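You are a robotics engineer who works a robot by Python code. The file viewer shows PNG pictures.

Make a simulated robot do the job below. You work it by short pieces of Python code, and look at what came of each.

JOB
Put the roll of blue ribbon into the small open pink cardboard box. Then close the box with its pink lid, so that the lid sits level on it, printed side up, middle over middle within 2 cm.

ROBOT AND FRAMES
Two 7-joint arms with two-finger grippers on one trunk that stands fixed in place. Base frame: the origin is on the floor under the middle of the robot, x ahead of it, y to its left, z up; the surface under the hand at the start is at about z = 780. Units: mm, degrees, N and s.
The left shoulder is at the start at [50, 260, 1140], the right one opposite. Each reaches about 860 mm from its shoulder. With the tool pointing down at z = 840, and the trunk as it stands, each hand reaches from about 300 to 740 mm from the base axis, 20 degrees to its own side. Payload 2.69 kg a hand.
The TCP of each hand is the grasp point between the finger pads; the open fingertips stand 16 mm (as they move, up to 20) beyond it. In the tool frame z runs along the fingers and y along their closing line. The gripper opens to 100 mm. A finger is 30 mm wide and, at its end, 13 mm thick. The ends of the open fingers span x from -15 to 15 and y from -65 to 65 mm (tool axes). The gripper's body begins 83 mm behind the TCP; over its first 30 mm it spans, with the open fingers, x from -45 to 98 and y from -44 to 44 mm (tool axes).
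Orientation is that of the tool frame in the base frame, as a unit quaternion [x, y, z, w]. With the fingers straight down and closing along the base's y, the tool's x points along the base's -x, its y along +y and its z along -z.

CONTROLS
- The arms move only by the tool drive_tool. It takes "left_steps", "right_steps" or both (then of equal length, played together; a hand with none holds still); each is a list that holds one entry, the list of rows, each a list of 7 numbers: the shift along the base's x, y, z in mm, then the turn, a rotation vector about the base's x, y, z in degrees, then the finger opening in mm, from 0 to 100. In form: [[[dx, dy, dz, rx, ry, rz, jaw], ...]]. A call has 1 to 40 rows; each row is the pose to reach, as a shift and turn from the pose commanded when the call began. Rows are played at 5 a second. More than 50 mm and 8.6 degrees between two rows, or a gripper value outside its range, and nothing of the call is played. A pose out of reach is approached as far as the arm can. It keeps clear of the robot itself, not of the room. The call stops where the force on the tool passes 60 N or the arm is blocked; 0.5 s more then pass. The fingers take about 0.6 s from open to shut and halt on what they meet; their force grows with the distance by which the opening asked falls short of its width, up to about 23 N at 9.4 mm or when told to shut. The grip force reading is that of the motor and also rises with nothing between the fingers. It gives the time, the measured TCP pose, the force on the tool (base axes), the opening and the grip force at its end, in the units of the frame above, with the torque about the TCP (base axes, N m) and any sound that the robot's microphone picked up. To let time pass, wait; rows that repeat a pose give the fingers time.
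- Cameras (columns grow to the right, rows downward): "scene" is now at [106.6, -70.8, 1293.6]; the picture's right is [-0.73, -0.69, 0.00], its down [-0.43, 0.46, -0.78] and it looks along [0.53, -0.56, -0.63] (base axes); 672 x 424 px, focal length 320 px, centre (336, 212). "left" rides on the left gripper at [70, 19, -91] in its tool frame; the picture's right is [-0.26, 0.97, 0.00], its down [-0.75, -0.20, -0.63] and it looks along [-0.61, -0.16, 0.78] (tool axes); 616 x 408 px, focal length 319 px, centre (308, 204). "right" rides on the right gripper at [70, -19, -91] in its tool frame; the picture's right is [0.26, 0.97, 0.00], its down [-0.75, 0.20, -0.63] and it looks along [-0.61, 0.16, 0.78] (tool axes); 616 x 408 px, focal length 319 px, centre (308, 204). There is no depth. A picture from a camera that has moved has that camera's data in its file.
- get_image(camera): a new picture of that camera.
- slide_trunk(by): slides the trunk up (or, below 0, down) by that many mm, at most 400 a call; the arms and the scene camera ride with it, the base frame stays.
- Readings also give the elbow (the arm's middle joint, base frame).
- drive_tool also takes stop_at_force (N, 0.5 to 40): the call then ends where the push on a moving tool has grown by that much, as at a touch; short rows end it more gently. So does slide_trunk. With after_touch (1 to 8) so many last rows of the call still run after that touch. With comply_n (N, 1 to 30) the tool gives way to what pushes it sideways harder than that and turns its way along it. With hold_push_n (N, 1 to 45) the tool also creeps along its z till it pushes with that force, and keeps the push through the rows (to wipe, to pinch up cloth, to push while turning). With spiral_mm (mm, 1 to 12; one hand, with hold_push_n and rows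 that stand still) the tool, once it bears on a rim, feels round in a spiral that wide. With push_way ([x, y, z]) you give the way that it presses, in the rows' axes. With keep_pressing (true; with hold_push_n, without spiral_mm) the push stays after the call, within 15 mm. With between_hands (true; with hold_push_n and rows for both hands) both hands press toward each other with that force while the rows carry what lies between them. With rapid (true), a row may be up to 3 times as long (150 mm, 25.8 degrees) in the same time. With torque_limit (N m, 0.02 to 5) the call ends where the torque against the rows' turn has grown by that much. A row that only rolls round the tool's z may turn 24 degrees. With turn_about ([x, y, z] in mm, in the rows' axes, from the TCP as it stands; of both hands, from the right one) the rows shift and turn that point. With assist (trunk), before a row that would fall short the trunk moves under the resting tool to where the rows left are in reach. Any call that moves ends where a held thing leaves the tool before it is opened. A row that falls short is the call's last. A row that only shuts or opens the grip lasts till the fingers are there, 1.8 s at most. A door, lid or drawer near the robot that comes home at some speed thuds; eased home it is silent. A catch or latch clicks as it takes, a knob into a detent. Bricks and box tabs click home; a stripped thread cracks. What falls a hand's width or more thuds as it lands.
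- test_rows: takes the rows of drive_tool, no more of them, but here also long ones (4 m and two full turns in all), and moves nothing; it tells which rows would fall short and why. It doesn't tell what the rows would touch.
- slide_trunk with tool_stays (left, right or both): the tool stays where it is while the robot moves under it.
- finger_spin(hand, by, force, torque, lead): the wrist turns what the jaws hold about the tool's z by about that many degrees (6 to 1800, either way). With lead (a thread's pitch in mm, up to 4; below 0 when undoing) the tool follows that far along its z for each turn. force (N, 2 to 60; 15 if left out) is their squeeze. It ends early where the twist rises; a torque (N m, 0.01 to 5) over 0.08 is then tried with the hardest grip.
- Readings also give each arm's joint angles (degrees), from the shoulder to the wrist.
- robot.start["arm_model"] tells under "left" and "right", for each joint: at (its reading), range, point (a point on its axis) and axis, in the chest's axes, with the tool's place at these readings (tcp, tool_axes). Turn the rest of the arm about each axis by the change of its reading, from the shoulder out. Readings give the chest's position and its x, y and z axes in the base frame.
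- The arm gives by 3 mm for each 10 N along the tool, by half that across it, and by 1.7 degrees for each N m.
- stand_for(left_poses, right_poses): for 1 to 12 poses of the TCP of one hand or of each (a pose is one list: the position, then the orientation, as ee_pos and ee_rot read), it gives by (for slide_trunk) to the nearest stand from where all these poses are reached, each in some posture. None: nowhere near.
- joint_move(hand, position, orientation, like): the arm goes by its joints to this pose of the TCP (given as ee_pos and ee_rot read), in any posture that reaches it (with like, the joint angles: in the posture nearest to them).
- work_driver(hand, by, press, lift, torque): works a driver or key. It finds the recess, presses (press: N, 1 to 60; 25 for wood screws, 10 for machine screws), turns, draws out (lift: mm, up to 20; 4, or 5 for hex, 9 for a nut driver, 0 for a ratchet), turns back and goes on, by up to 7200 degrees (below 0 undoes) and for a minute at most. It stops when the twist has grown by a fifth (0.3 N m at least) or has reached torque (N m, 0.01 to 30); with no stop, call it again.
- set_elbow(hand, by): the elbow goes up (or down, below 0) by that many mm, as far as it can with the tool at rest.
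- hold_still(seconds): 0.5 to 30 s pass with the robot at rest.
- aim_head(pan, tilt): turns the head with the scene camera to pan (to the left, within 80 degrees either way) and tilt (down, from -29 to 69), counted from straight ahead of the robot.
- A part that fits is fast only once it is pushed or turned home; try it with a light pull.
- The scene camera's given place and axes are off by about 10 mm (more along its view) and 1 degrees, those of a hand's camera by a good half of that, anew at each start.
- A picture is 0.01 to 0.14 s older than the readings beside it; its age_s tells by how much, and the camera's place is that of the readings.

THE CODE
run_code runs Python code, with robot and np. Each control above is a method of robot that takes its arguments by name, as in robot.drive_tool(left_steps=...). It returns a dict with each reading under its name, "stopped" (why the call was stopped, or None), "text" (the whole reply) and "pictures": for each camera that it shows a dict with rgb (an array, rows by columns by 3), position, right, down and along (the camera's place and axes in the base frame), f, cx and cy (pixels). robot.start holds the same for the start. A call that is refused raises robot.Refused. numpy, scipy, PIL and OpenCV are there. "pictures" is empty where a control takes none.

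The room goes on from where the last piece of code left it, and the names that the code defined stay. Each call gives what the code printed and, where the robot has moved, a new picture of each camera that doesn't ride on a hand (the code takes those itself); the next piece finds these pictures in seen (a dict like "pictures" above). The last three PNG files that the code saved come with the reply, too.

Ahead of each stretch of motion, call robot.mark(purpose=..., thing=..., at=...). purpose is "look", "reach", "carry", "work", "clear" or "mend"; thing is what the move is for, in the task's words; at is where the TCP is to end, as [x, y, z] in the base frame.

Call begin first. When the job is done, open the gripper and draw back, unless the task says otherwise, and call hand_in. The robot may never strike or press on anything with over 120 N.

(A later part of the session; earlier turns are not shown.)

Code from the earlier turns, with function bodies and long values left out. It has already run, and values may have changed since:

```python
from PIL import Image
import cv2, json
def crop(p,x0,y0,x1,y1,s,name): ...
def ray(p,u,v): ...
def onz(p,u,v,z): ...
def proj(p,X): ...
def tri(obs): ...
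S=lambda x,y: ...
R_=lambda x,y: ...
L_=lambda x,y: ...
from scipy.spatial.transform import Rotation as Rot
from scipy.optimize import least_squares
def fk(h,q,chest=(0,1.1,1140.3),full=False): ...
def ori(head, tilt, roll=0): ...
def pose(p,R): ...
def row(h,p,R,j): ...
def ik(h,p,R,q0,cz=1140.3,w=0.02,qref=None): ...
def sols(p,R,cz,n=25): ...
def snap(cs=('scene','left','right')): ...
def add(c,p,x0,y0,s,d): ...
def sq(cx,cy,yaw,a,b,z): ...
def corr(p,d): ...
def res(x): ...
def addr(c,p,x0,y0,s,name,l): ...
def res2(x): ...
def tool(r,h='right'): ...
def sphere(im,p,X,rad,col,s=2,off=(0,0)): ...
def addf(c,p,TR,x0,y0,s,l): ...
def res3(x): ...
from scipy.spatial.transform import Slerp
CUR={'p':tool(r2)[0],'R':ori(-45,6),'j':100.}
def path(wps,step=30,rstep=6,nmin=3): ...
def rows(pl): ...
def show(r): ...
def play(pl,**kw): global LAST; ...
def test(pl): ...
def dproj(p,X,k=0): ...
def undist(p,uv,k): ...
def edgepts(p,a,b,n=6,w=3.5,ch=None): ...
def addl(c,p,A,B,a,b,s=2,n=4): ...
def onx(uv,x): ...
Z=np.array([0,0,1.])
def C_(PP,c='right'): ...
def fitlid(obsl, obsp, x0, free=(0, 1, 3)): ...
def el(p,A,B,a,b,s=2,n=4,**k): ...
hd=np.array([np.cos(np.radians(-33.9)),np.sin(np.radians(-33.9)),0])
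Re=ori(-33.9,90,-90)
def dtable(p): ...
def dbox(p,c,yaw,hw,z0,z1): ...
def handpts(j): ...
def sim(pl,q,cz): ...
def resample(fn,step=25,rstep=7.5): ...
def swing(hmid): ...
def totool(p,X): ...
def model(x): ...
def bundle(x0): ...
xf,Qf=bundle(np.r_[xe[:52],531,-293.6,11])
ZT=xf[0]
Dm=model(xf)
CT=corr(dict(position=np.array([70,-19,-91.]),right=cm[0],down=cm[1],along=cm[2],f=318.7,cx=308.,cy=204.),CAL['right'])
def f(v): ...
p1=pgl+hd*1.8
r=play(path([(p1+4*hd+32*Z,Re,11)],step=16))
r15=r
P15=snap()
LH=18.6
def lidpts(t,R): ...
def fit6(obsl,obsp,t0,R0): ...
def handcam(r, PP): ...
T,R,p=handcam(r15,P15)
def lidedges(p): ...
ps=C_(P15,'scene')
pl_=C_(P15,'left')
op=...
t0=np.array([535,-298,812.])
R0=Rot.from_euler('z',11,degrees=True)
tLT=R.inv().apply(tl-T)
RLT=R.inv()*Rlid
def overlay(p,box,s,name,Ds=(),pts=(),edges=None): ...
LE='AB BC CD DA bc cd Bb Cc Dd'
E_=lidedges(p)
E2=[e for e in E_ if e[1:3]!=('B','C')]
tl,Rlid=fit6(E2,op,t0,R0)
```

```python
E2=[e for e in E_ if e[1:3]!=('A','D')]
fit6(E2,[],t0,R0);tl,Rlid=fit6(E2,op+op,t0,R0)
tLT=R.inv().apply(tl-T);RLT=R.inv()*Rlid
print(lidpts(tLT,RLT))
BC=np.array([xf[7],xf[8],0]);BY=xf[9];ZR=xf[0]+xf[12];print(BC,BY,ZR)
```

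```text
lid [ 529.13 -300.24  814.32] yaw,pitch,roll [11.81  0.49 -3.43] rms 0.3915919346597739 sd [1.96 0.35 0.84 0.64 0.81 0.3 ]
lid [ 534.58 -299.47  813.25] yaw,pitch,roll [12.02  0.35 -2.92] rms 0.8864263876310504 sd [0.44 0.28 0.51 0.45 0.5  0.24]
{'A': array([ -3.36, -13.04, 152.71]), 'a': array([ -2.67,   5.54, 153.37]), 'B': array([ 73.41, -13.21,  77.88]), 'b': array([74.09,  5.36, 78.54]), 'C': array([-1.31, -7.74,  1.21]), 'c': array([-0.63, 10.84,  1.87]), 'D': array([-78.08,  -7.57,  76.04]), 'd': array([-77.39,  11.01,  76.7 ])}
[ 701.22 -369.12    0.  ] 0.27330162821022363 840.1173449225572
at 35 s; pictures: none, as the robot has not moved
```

```python
ds=np.array([np.cos(np.radians(BY-45)),np.sin(np.radians(BY-45)),0]);dt=np.cross(Z,ds)
def place(s,t,z,th,yaw=0):
    RL=Rot.from_rotvec(dt*np.radians(th))*Rot.from_euler('z',BY+yaw,degrees=True);tL=BC+s*ds+t*dt+(ZR+z)*Z
    Rt=RL*RLT.inv();return tL-Rt.apply(tLT),Rt
ph,Rh=place(4,0,27,12);print(ph,Rh.as_matrix())
sl2=Slerp([0,1],Rot.concatenate([Re,Rh]))
pl=path([(CUR['p']+[22,-12,48],sl2(.1),11),(np.array([575,-300,893.]),sl2(.55),11),(ph,Rh,11)],step=22,rstep=3)
test(pl);sim(pl+[(*place(4,0,3,12),11),(place(-10,0,-30,12)[0],Rh,30)],np.array(r15['right_joint angles']),1159)
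r=play(pl);r16=r
P16=snap()
Image.fromarray(P16['right']['rgb']).resize((1232,816),Image.BICUBIC).save('right.png')
crop(P16['scene'],180,150,300,270,8,'c.png');crop(P16['left'],70,150,230,310,6,'l.png')
```

```text
[ 651.24 -321.03  893.82] [[-0.72 -0.15  0.68]
 [-0.7   0.2  -0.69]
 [-0.03 -0.97 -0.24]]
every row is in reach
[ 473. -260.  830.] [  25.   34.  -74.  105.  -54. -101.   10.] 0.0 hand-table 22 lid 12 arm axis 135
[ 478. -263.  847.] [  26.   35.  -73.  107.  -53. -102.    8.] 0.0 hand-table 26 lid 28 arm axis 138
[ 488. -268.  864.] [  27.   36.  -71.  109.  -50. -101.    6.] 0.0 hand-table 38 lid 45 arm axis 142
[ 500. -273.  873.] [  29.   36.  -69.  109.  -48. -101.    5.] 0.0 hand-table 48 lid 54 arm axis 144
[ 516. -280.  881.] [  30.   36.  -67.  108.  -45. -100.    4.] 0.0 hand-table 57 lid 61 arm axis 145
[ 536. -287.  887.] [ 32.  35. -65. 106. -41. -99.   3.] 0.0 hand-table 65 lid 67 arm axis 147
[ 556. -294.  891.] [ 34.  34. -63. 103. -38. -97.   2.] 0.0 hand-table 71 lid 68 arm axis 148
[ 576. -300.  893.] [ 36.  33. -62. 100. -36. -95.   2.] 0.0 hand-table 74 lid 66 arm axis 151
[ 595. -306.  893.] [ 38.  31. -60.  96. -33. -94.   1.] 0.0 hand-table 77 lid 61 arm axis 153
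[ 615. -312.  894.] [ 40.  30. -59.  92. -31. -92.   1.] 0.0 hand-table 79 lid 61 arm axis 157
[ 634. -317.  894.] [ 42.  28. -57.  87. -29. -91.   0.] 0.0 hand-table 82 lid 64 arm axis 161
[ 646. -320.  894.] [ 43.  26. -57.  84. -28. -90.   0.] 0.0 hand-table 84 lid 66 arm axis 164
[ 651. -321.  894.] [ 44.  26. -56.  82. -27. -89.  -0.] 0.0 hand-table 84 lid 66 arm axis 166
[ 651. -321.  870.] [ 43.  25. -57.  79. -29. -87.   3.] 0.0 hand-table 60 lid 42 arm axis 152
[ 641. -311.  837.] [ 40.  23. -59.  77. -31. -87.   6.] 0.0 hand-table 22 lid 9 arm axis 131
stopped None t 37.8
  ee_pos [650.4, -320.6, 894.3];  ee_rot [-0.286, 0.735, -0.563, 0.246];  wrist_force [0.3, 0.4, 0.0];  torque [0.02, 0.03, 0.03];  finger_gap 20.2;  finger_force 21.5;  joint angles [42.9, 25.3, -55.1, 82.4, -28.2, -88.6, -0.6];  elbow [268.7, -386.2, 943.5]; chest [0.1, 0.4, 1158.9]
["right joints allow a turn about the tool's z of: [190.0, -220.0]"]
at 38 s; pictures: scene, right.png, c.png, l.png
```

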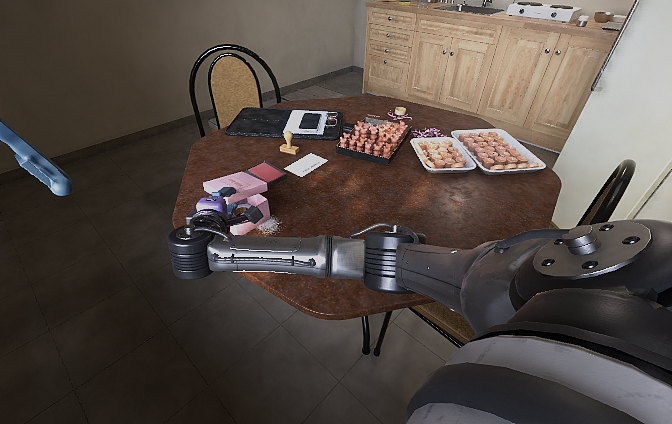

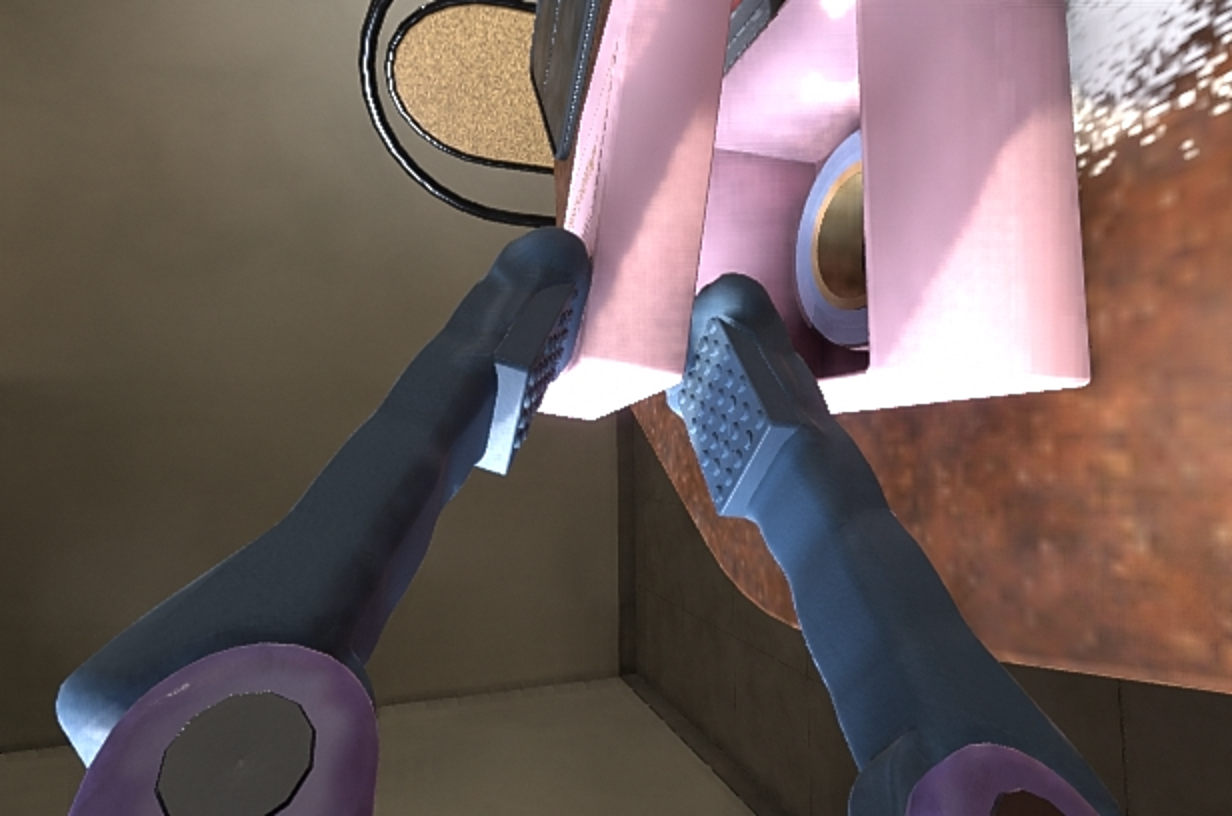

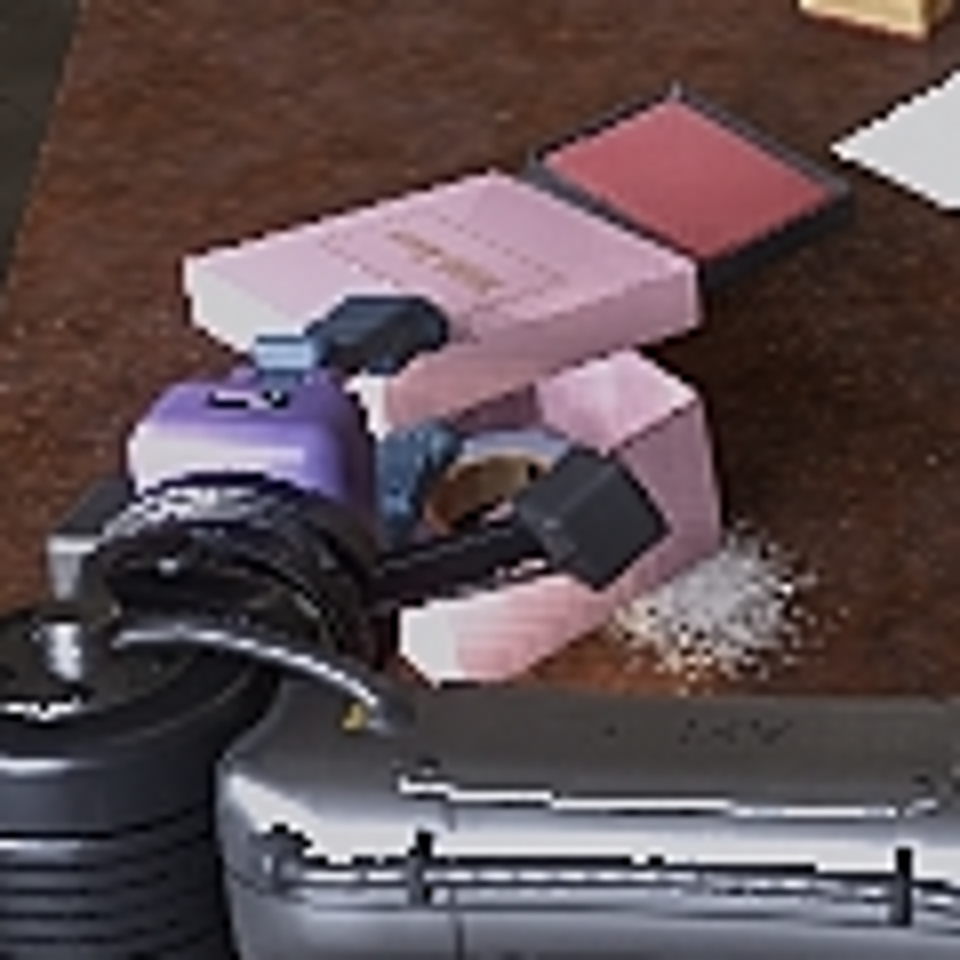

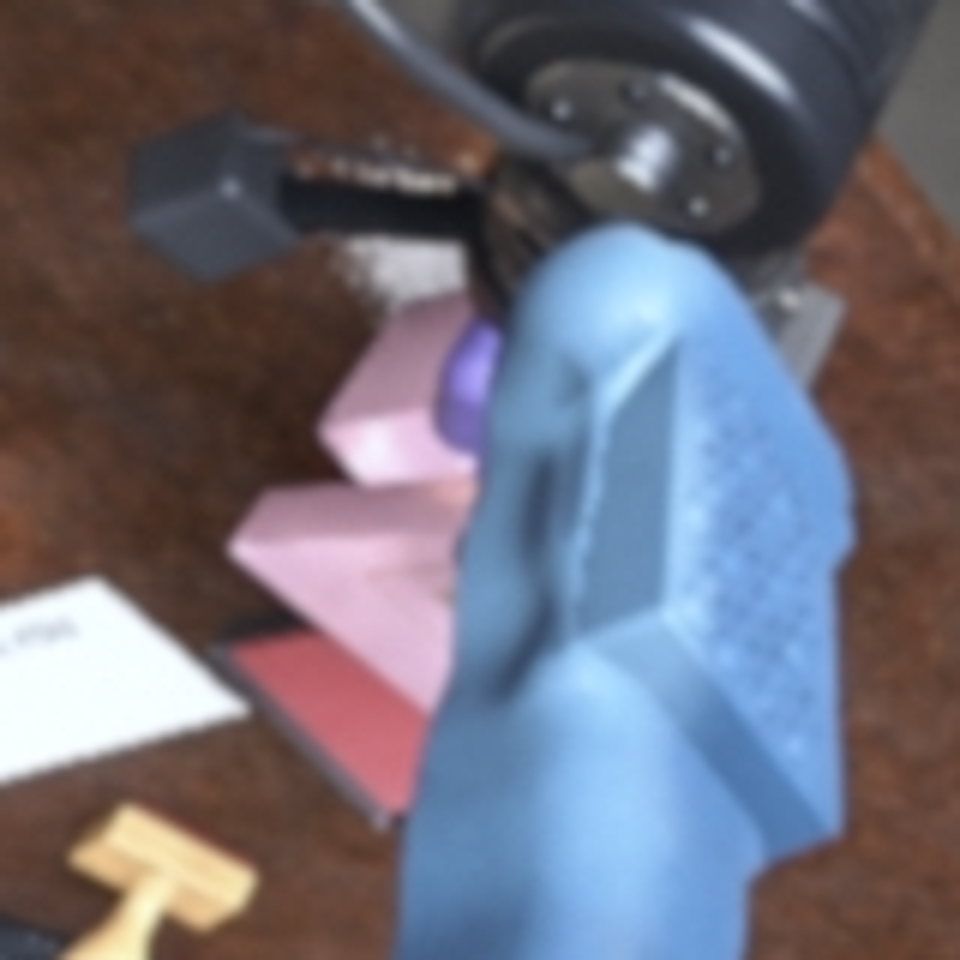

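```python
T,R,p=handcam(r16,P16);ps=C_(P16,'scene');pl_=C_(P16,'left')
DLn=lidpts(T+R.apply(tLT),R*RLT);BE='EF FG GH HE fg gh Ff Gg Hh Ee'
Ds=[(DLn,LE,(0,200,0)),(Dm,BE,(0,0,255))]
overlay(p,(250,0,570,230),4,'o.png',Ds);overlay(ps,(195,160,285,245),11,'o2.png',Ds);overlay(pl_,(95,190,165,280),10,'o3.png',Ds)
Eh=el(p,'b','c',(700,260),(728,20),n=4,w=2.5)+el(p,'D','d',(550,413),(585,419),n=2)+el(p,'c','d',(605,415),(660,390),n=3)+[(p,)+e[1:] for e in E_ if e[1:3] in(('C','c'),('B','C'))]+el(p,'A','D',(564,220),(572,160),n=2)+el(p,'A','B',(582,115),(608,15),n=3)
op=[(ps,k,np.array([180+x/8,150+y/8])) for k,(x,y) in {'A':(494,170),'B':(697,264),'b':(700,322),'D':(181,264),'d':(194,321)}.items()]+[(pl_,k,np.array([70+x/6,150+y/6])) for k,(x,y) in {'B':(224,549),'b':(266,489)}.items()]
t1,R1=fit6(Eh,op+op,T+R.apply(tLT),R*RLT)
print('pred',T+R.apply(tLT),(R*RLT).as_euler('ZYX',degrees=True))
Eb=el(p,'f','g',(1082,230),(1088,365),n=3)+el(p,'g','h',(1070,388),(850,411),n=4)+el(p,'E','F',(735,62),(778,12),n=2)
ob=[(ps,k,np.array([180+x/8,150+y/8])) for k,(x,y) in {'F':(704,396),'f':(722,545)}.items()]+[(pl_,'F',np.array([70+315/6,150+435/6]))]
def fb(y):
    D={}
    for n,v in zip('EFGH',sq(y[0],y[1],y[2],99.9,99.9,ZR+y[3])):D[n]=v
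    for n,v in zip('efgh',sq(y[0],y[1],y[2],99.9,99.9,ZT+y[3])):D[n]=v
    r=[y[3]/.7,(y[2]-BY)/.5]
    for q,k,uv in ob: r+=list(proj(q,D[k])-uv)
    for q,a,b,uv in Eb:
        o,d=ray(q,*uv);n=np.cross(D[a]-o,D[b]-o);r.append(q['f']*(n@d)/np.linalg.norm(n))
    return np.array(r)
s=least_squares(fb,[BC[0],BC[1],BY,0]);print('box',s.x,s.fun)
for D in (DLn,lidpts(t1,R1)): print({k:np.array([(D[k]-BC)@ds,(D[k]-BC)@dt,D[k][2]-ZR]).round(1) for k in 'abcd'})
```

```text
lid [ 704.56 -370.72  868.62] yaw,pitch,roll [1.41 7.08 8.74] rms 0.8890158279927213 sd [0.78 0.28 0.34 0.32 0.25 0.23]
pred [ 704.29 -370.82  867.55] [1.17 8.28 8.9 ]
box [ 701.62 -370.13    0.41   -0.06] [-0.09  0.27  0.25 -0.25  0.81 -0.15 -0.23 -0.97 -0.11 -0.2  -0.16  0.04
  0.04  0.04  0.13 -0.11  0.05]
{'a': array([77.5,  1.3, 11.5]), 'b': array([  3.7, -74.8,  26.9]), 'c': array([-70.7,   0.6,  43.4]), 'd': array([ 3.1, 76.8, 27.9])}
{'a': array([77.9,  2.1, 13.8]), 'b': array([  4.1, -74.6,  27. ]), 'c': array([-70.9,   0.3,  43.2]), 'd': array([ 2.8, 77. , 30. ])}
at 38 s; pictures: o.png, o2.png, o3.png
```

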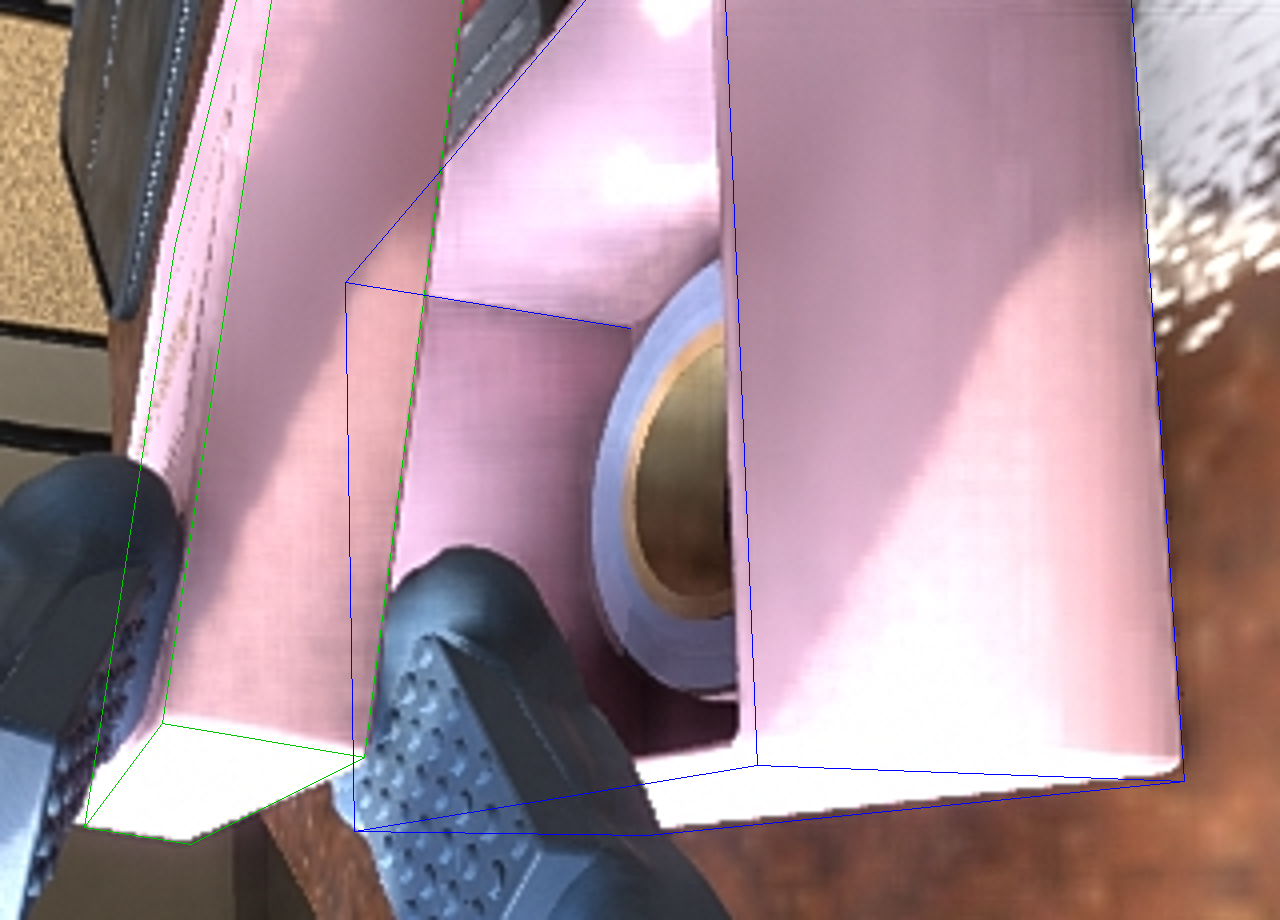

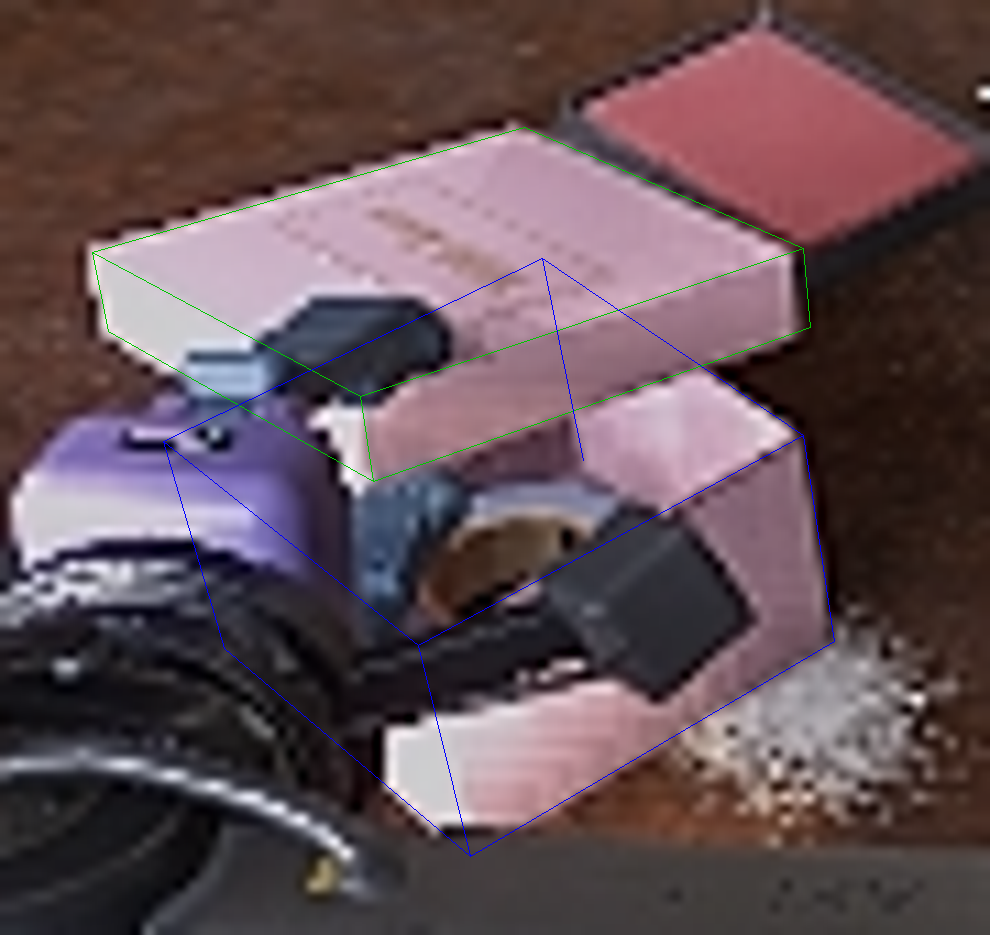

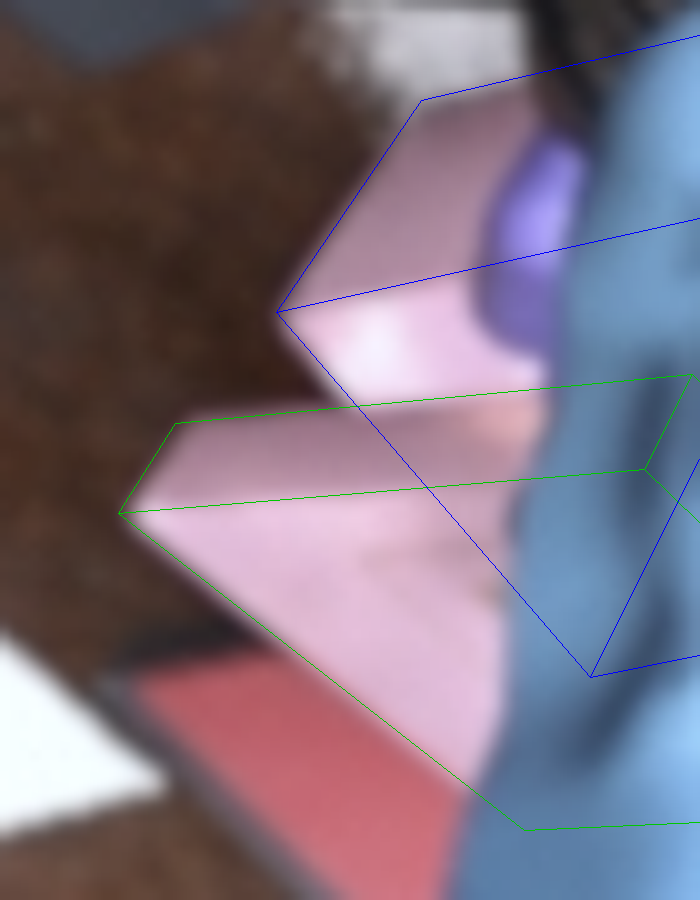

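```python
BC=np.array([701.5,-369.9,0])
# lid relative to the commanded pose
tLT=CUR['R'].inv().apply(t1-CUR['p']);RLT=CUR['R'].inv()*R1
tLTm=R.inv().apply(t1-T);RLTm=R.inv()*R1
pl=[(*place(4.5,-.3,z,12),11) for z in (25,21,17,13,10)]+[(*place(s_,-.3,z,12),11) for s_,z in ((3.5,7),(2,5),(.5,4))]
r=play(pl,stop_at_force=3);r17=r
P17=snap()
def views(r,PP,lid=None):
    T,R,p=handcam(r,PP);D=lidpts(T+R.apply(tLTm),R*RLTm) if lid is None else lidpts(*lid)
    print({k:np.array([(D[k]-BC)@ds,(D[k]-BC)@dt,D[k][2]-ZR]).round(1) for k in 'abcd'})
    Ds=[(D,LE,(0,200,0)),(Dm,'FG fg gh Ff Gg',(0,0,255))]
    overlay(p,(230,0,550,280),4,'o.png',Ds);overlay(C_(PP,'scene'),(195,160,285,245),11,'o2.png',Ds);overlay(C_(PP,'left'),(95,190,165,280),10,'o3.png',Ds)
views(r17,P17)
```

```text
stopped None t 39.7
  ee_pos [649.0, -319.0, 871.3];  ee_rot [-0.292, 0.737, -0.563, 0.234];  wrist_force [-0.7, -1.2, 0.2];  torque [-0.01, 0.01, 0.04];  finger_gap 20.2;  finger_force 21.3;  joint angles [42.6, 24.6, -56.9, 79.8, -27.8, -88.5, 1.0];  elbow [266.7, -382.0, 941.5]; chest [-0.4, -0.2, 1157.7]
["right joints allow a turn about the tool's z of: [190.0, -220.0]"]
{'a': array([ 74.3,  -0.3, -10.9]), 'b': array([  0.3, -76.2,   5. ]), 'c': array([-74. ,  -0.5,  20.3]), 'd': array([-0. , 75.4,  4.4])}
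at 40 s; pictures: scene, o.png, o2.png, o3.png
```

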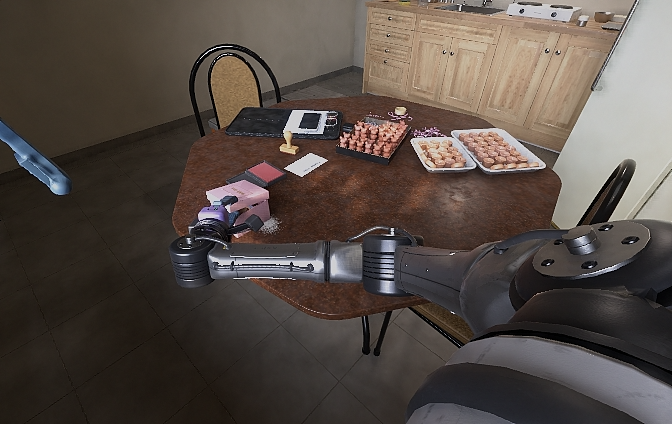

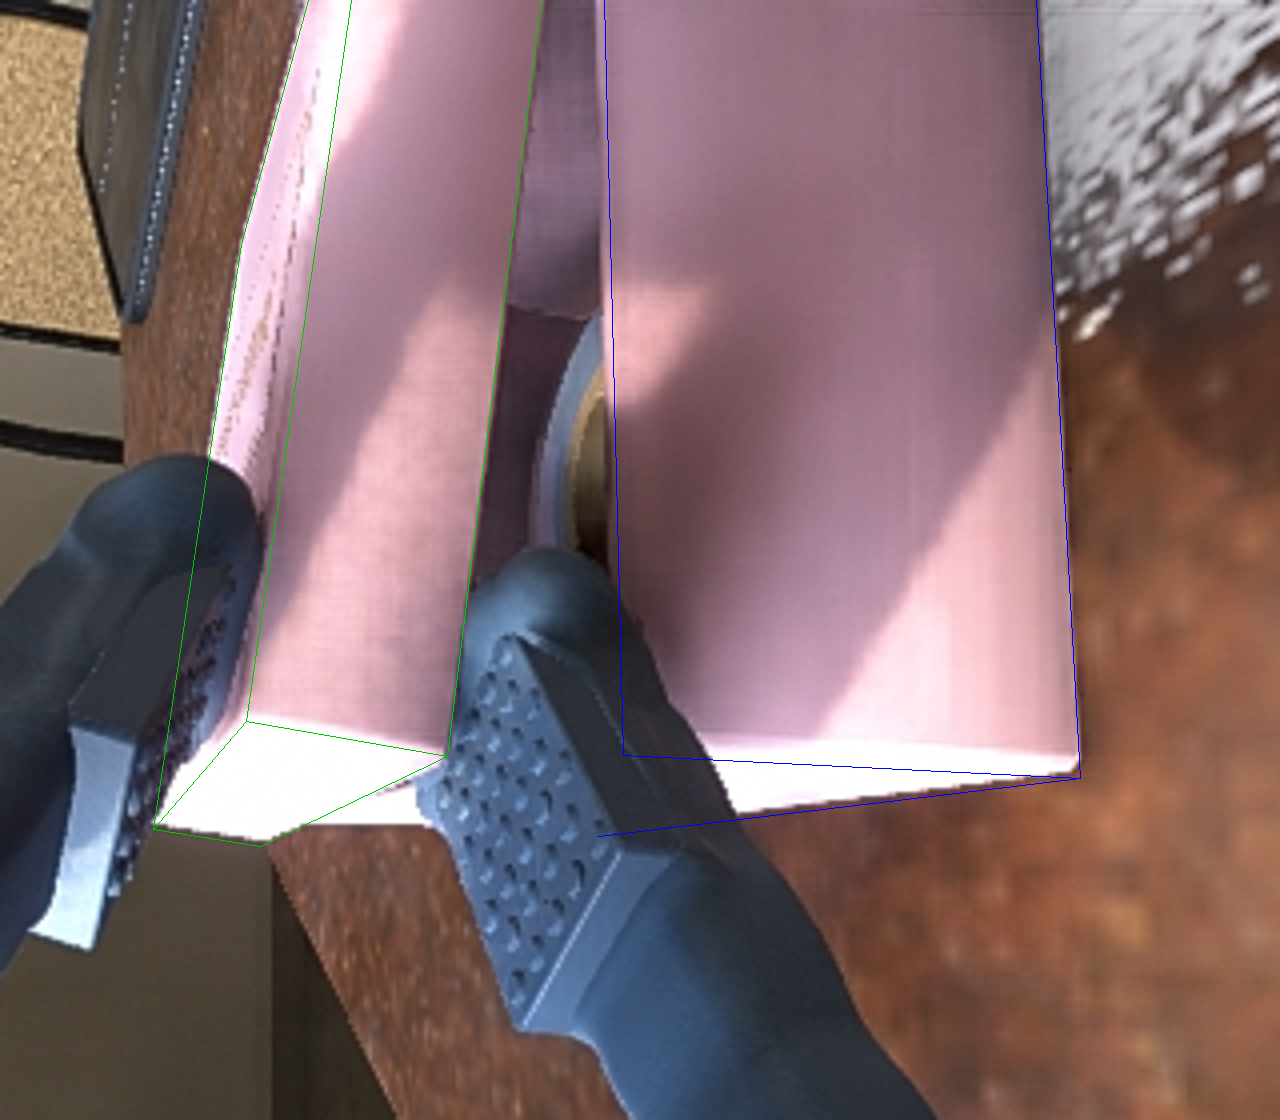

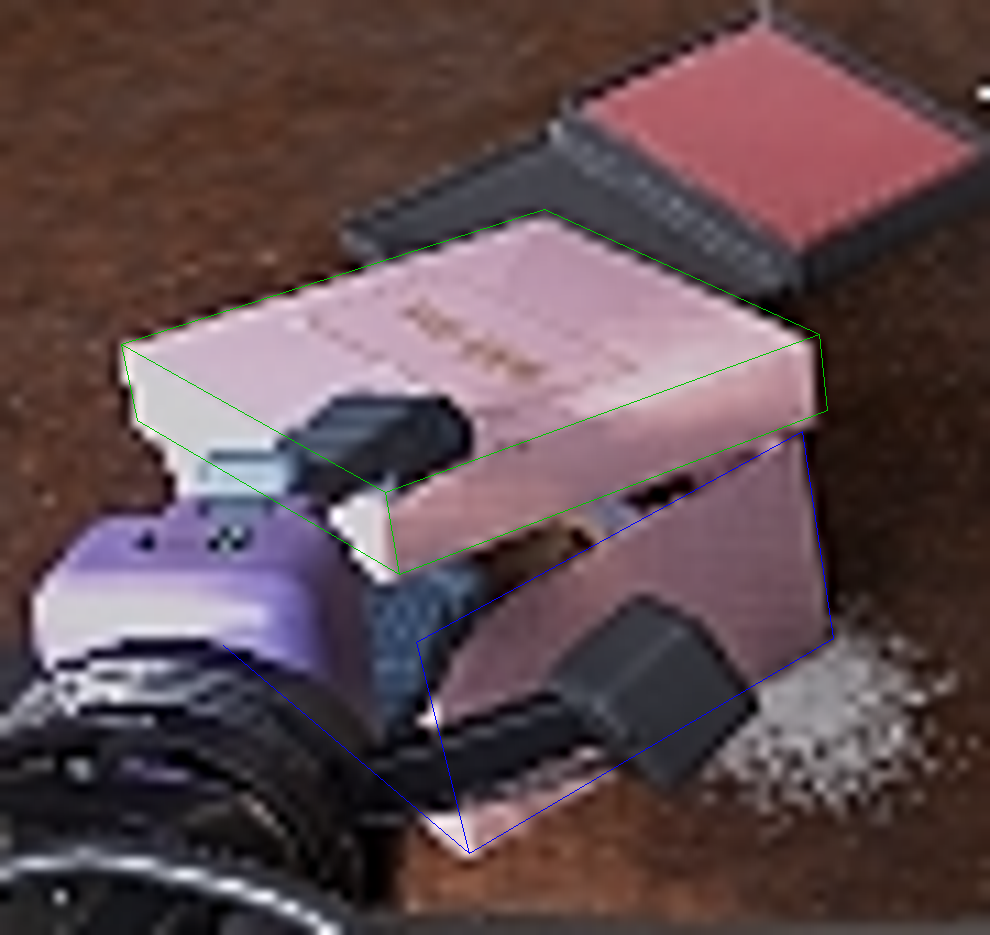

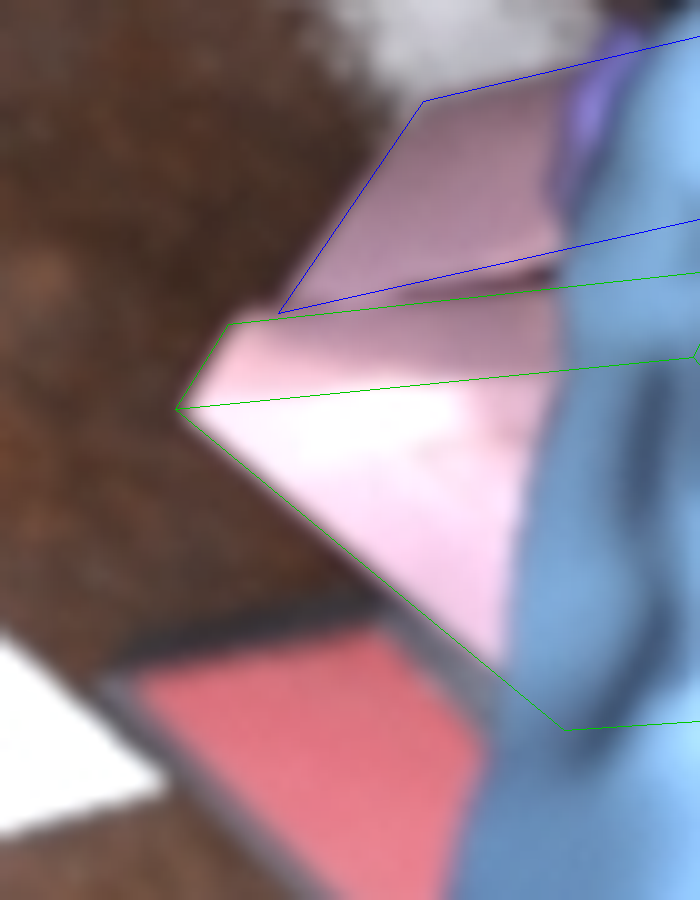

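```python
def caps(r,PP):
    T,R,p=handcam(r,PP);g=r['right_finger_gap']
    return [np.array([(X-BC)@ds,(X-BC)@dt,X[2]-ZR]) for X in (T+R.apply([0,g/2+7,9.8]),T+R.apply([0,-g/2-7,9.8]))]
print(caps(r17,P17))
Rp=CUR['R'];p0=CUR['p'].copy()
r=play([(p0-1.0*ds-1.0*Z,Rp,18),(p0-1.5*ds-1.0*Z,Rp,25)]);r18=r
P18=snap();print(caps(r18,P18))
views(r18,P18)
```

```text
[array([-67.85,  -0.9 ,  12.4 ]), array([-59.09,  -1.64,  45.45])]
stopped None t 40.6
  ee_pos [648.4, -317.7, 871.1];  ee_rot [-0.291, 0.738, -0.563, 0.233];  wrist_force [-1.1, -0.1, 2.7];  torque [-0.01, 0.0, -0.02];  finger_gap 24.7;  finger_force 0.0;  joint angles [42.6, 24.5, -57.0, 79.9, -27.9, -88.6, 1.0];  elbow [264.4, -381.9, 938.5]; chest [-0.8, -0.0, 1157.7]
["right joints allow a turn about the tool's z of: [190.0, -220.0]"]
[array([-69.68,  -0.67,  10.07]), array([-59.71,  -1.54,  47.45])]
{'a': array([ 73. ,  -0.5, -11.3]), 'b': array([ -1.1, -76.2,   4.7]), 'c': array([-75.3,  -0.3,  20.2]), 'd': array([-1.1, 75.4,  4.2])}
at 41 s; pictures: scene, o.png, o2.png, o3.png
```

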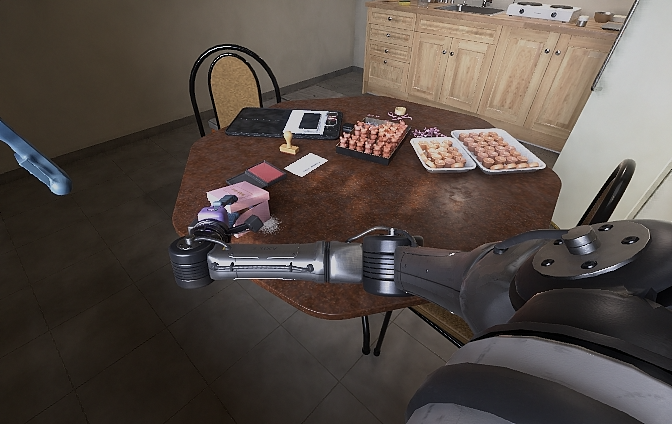

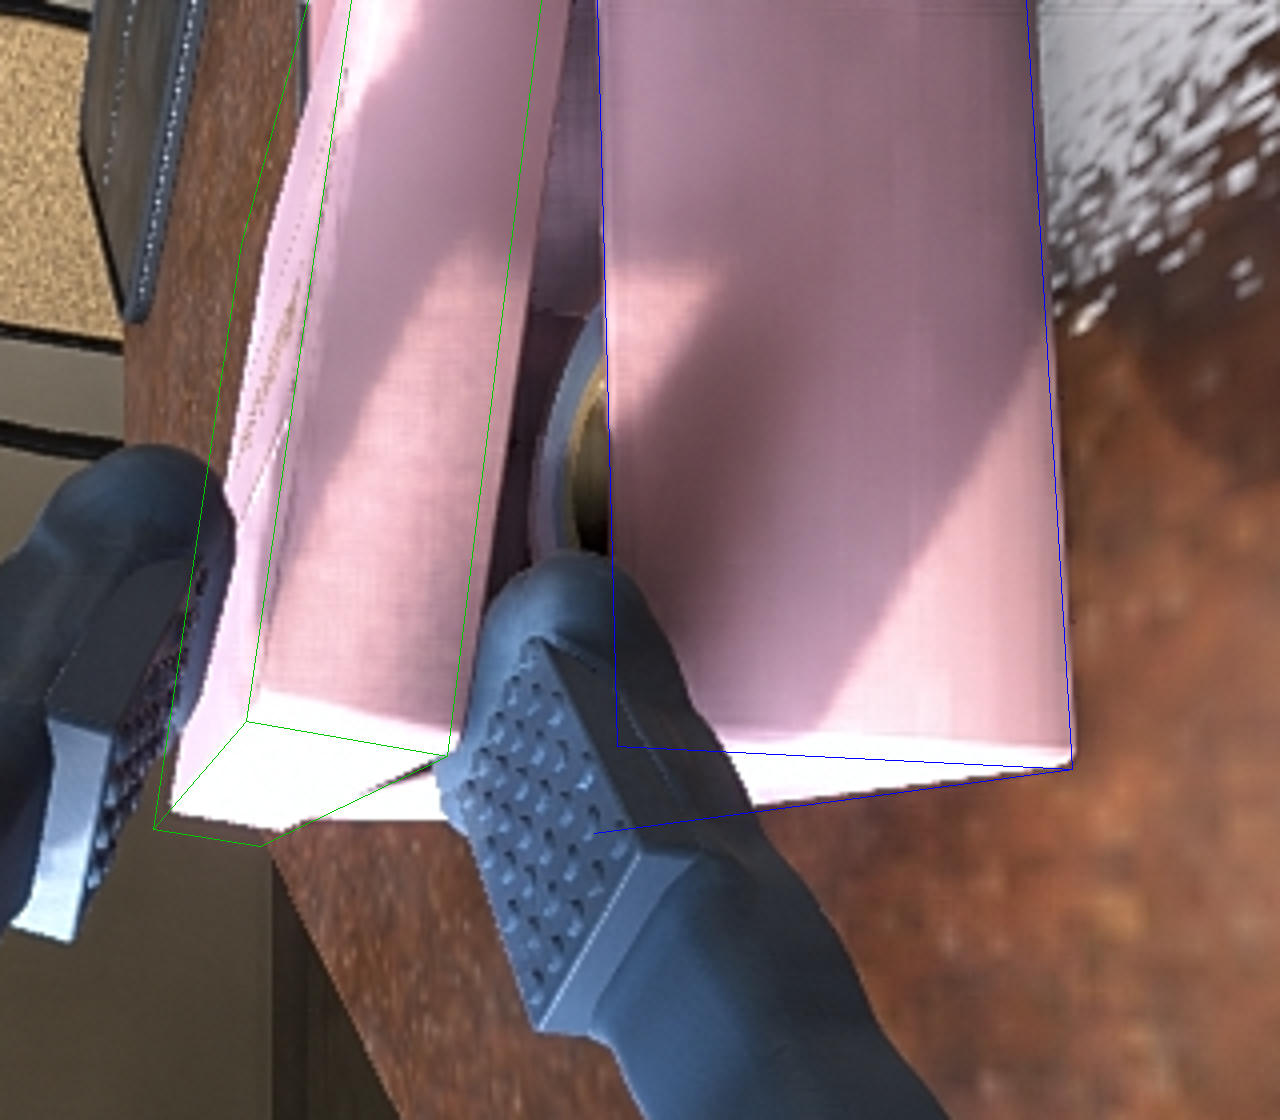

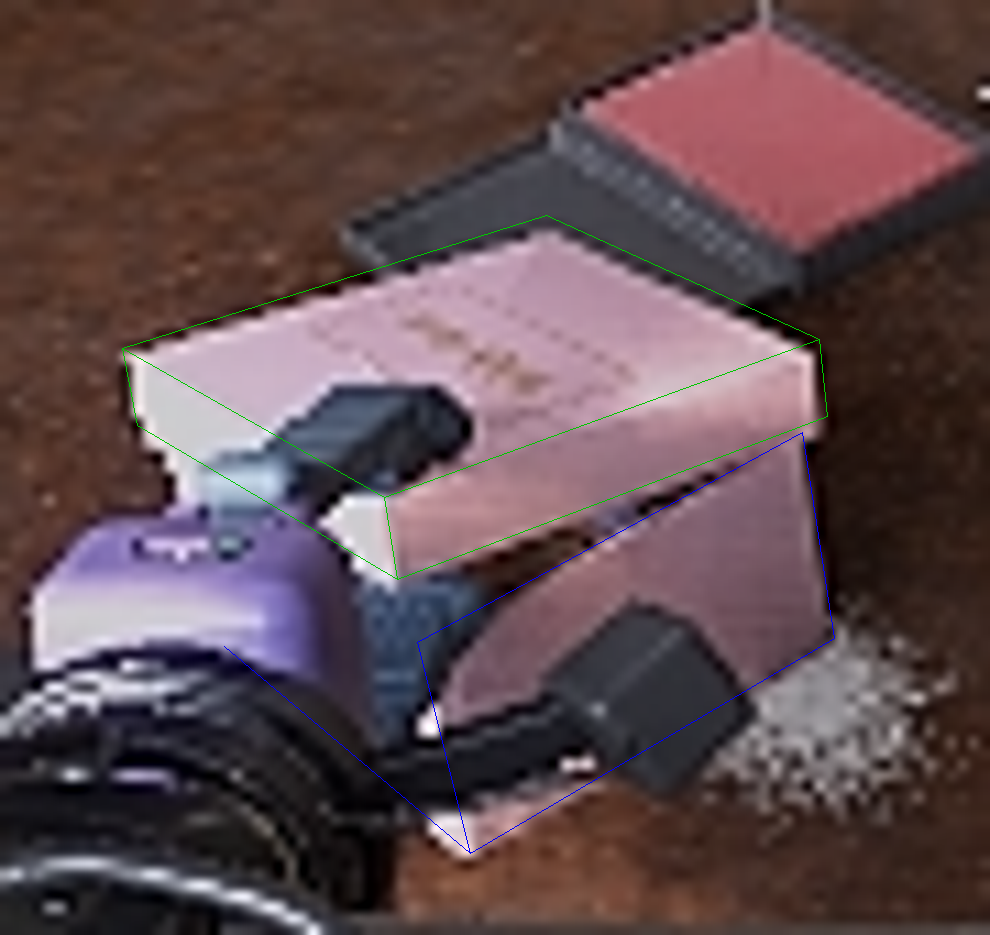

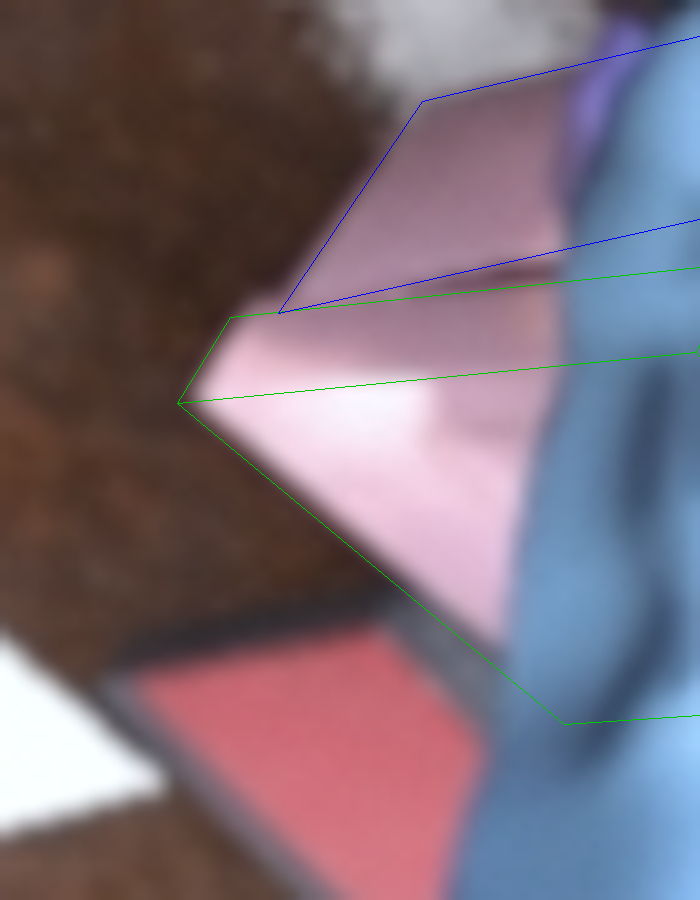

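```python
p0=CUR['p'].copy()
def cp_(s,z): return p0+(s+69.7)*ds+(z-9.6)*Z
r=play([(cp_(s,z),Rp,25) for s,z in [(-69.7,11.8),(-72,12),(-75,11.8),(-78,10.5),(-80.5,8),(-82.3,4.5),(-83.2,0),(-83.5,-5)]]);r19=r
P19=snap();print(caps(r19,P19))
seat=(BC+(ZR-16.6)*Z,Rot.from_euler('z',BY,degrees=True))
views(r19,P19,seat)
```

```text
stopped None t 42.5
  ee_pos [638.4, -307.5, 855.6];  ee_rot [-0.291, 0.738, -0.562, 0.233];  wrist_force [0.0, 0.5, 0.5];  torque [0.03, 0.01, 0.02];  finger_gap 25.0;  finger_force 0.0;  joint angles [40.9, 23.6, -57.7, 79.9, -29.4, -89.5, 2.5];  elbow [260.2, -376.7, 933.5]; chest [-0.3, -0.1, 1157.7]
["right joints allow a turn about the tool's z of: [190.0, -220.0]"]
[array([-84.71,  -0.69,  -5.72]), array([-74.62,  -1.59,  31.94])]
{'a': array([ 75.8,  -0. , -16.6]), 'b': array([ -0. , -75.8, -16.6]), 'c': array([-75.8,   0. , -16.6]), 'd': array([  0. ,  75.8, -16.6])}
at 43 s; pictures: scene, o.png, o2.png, o3.png
```

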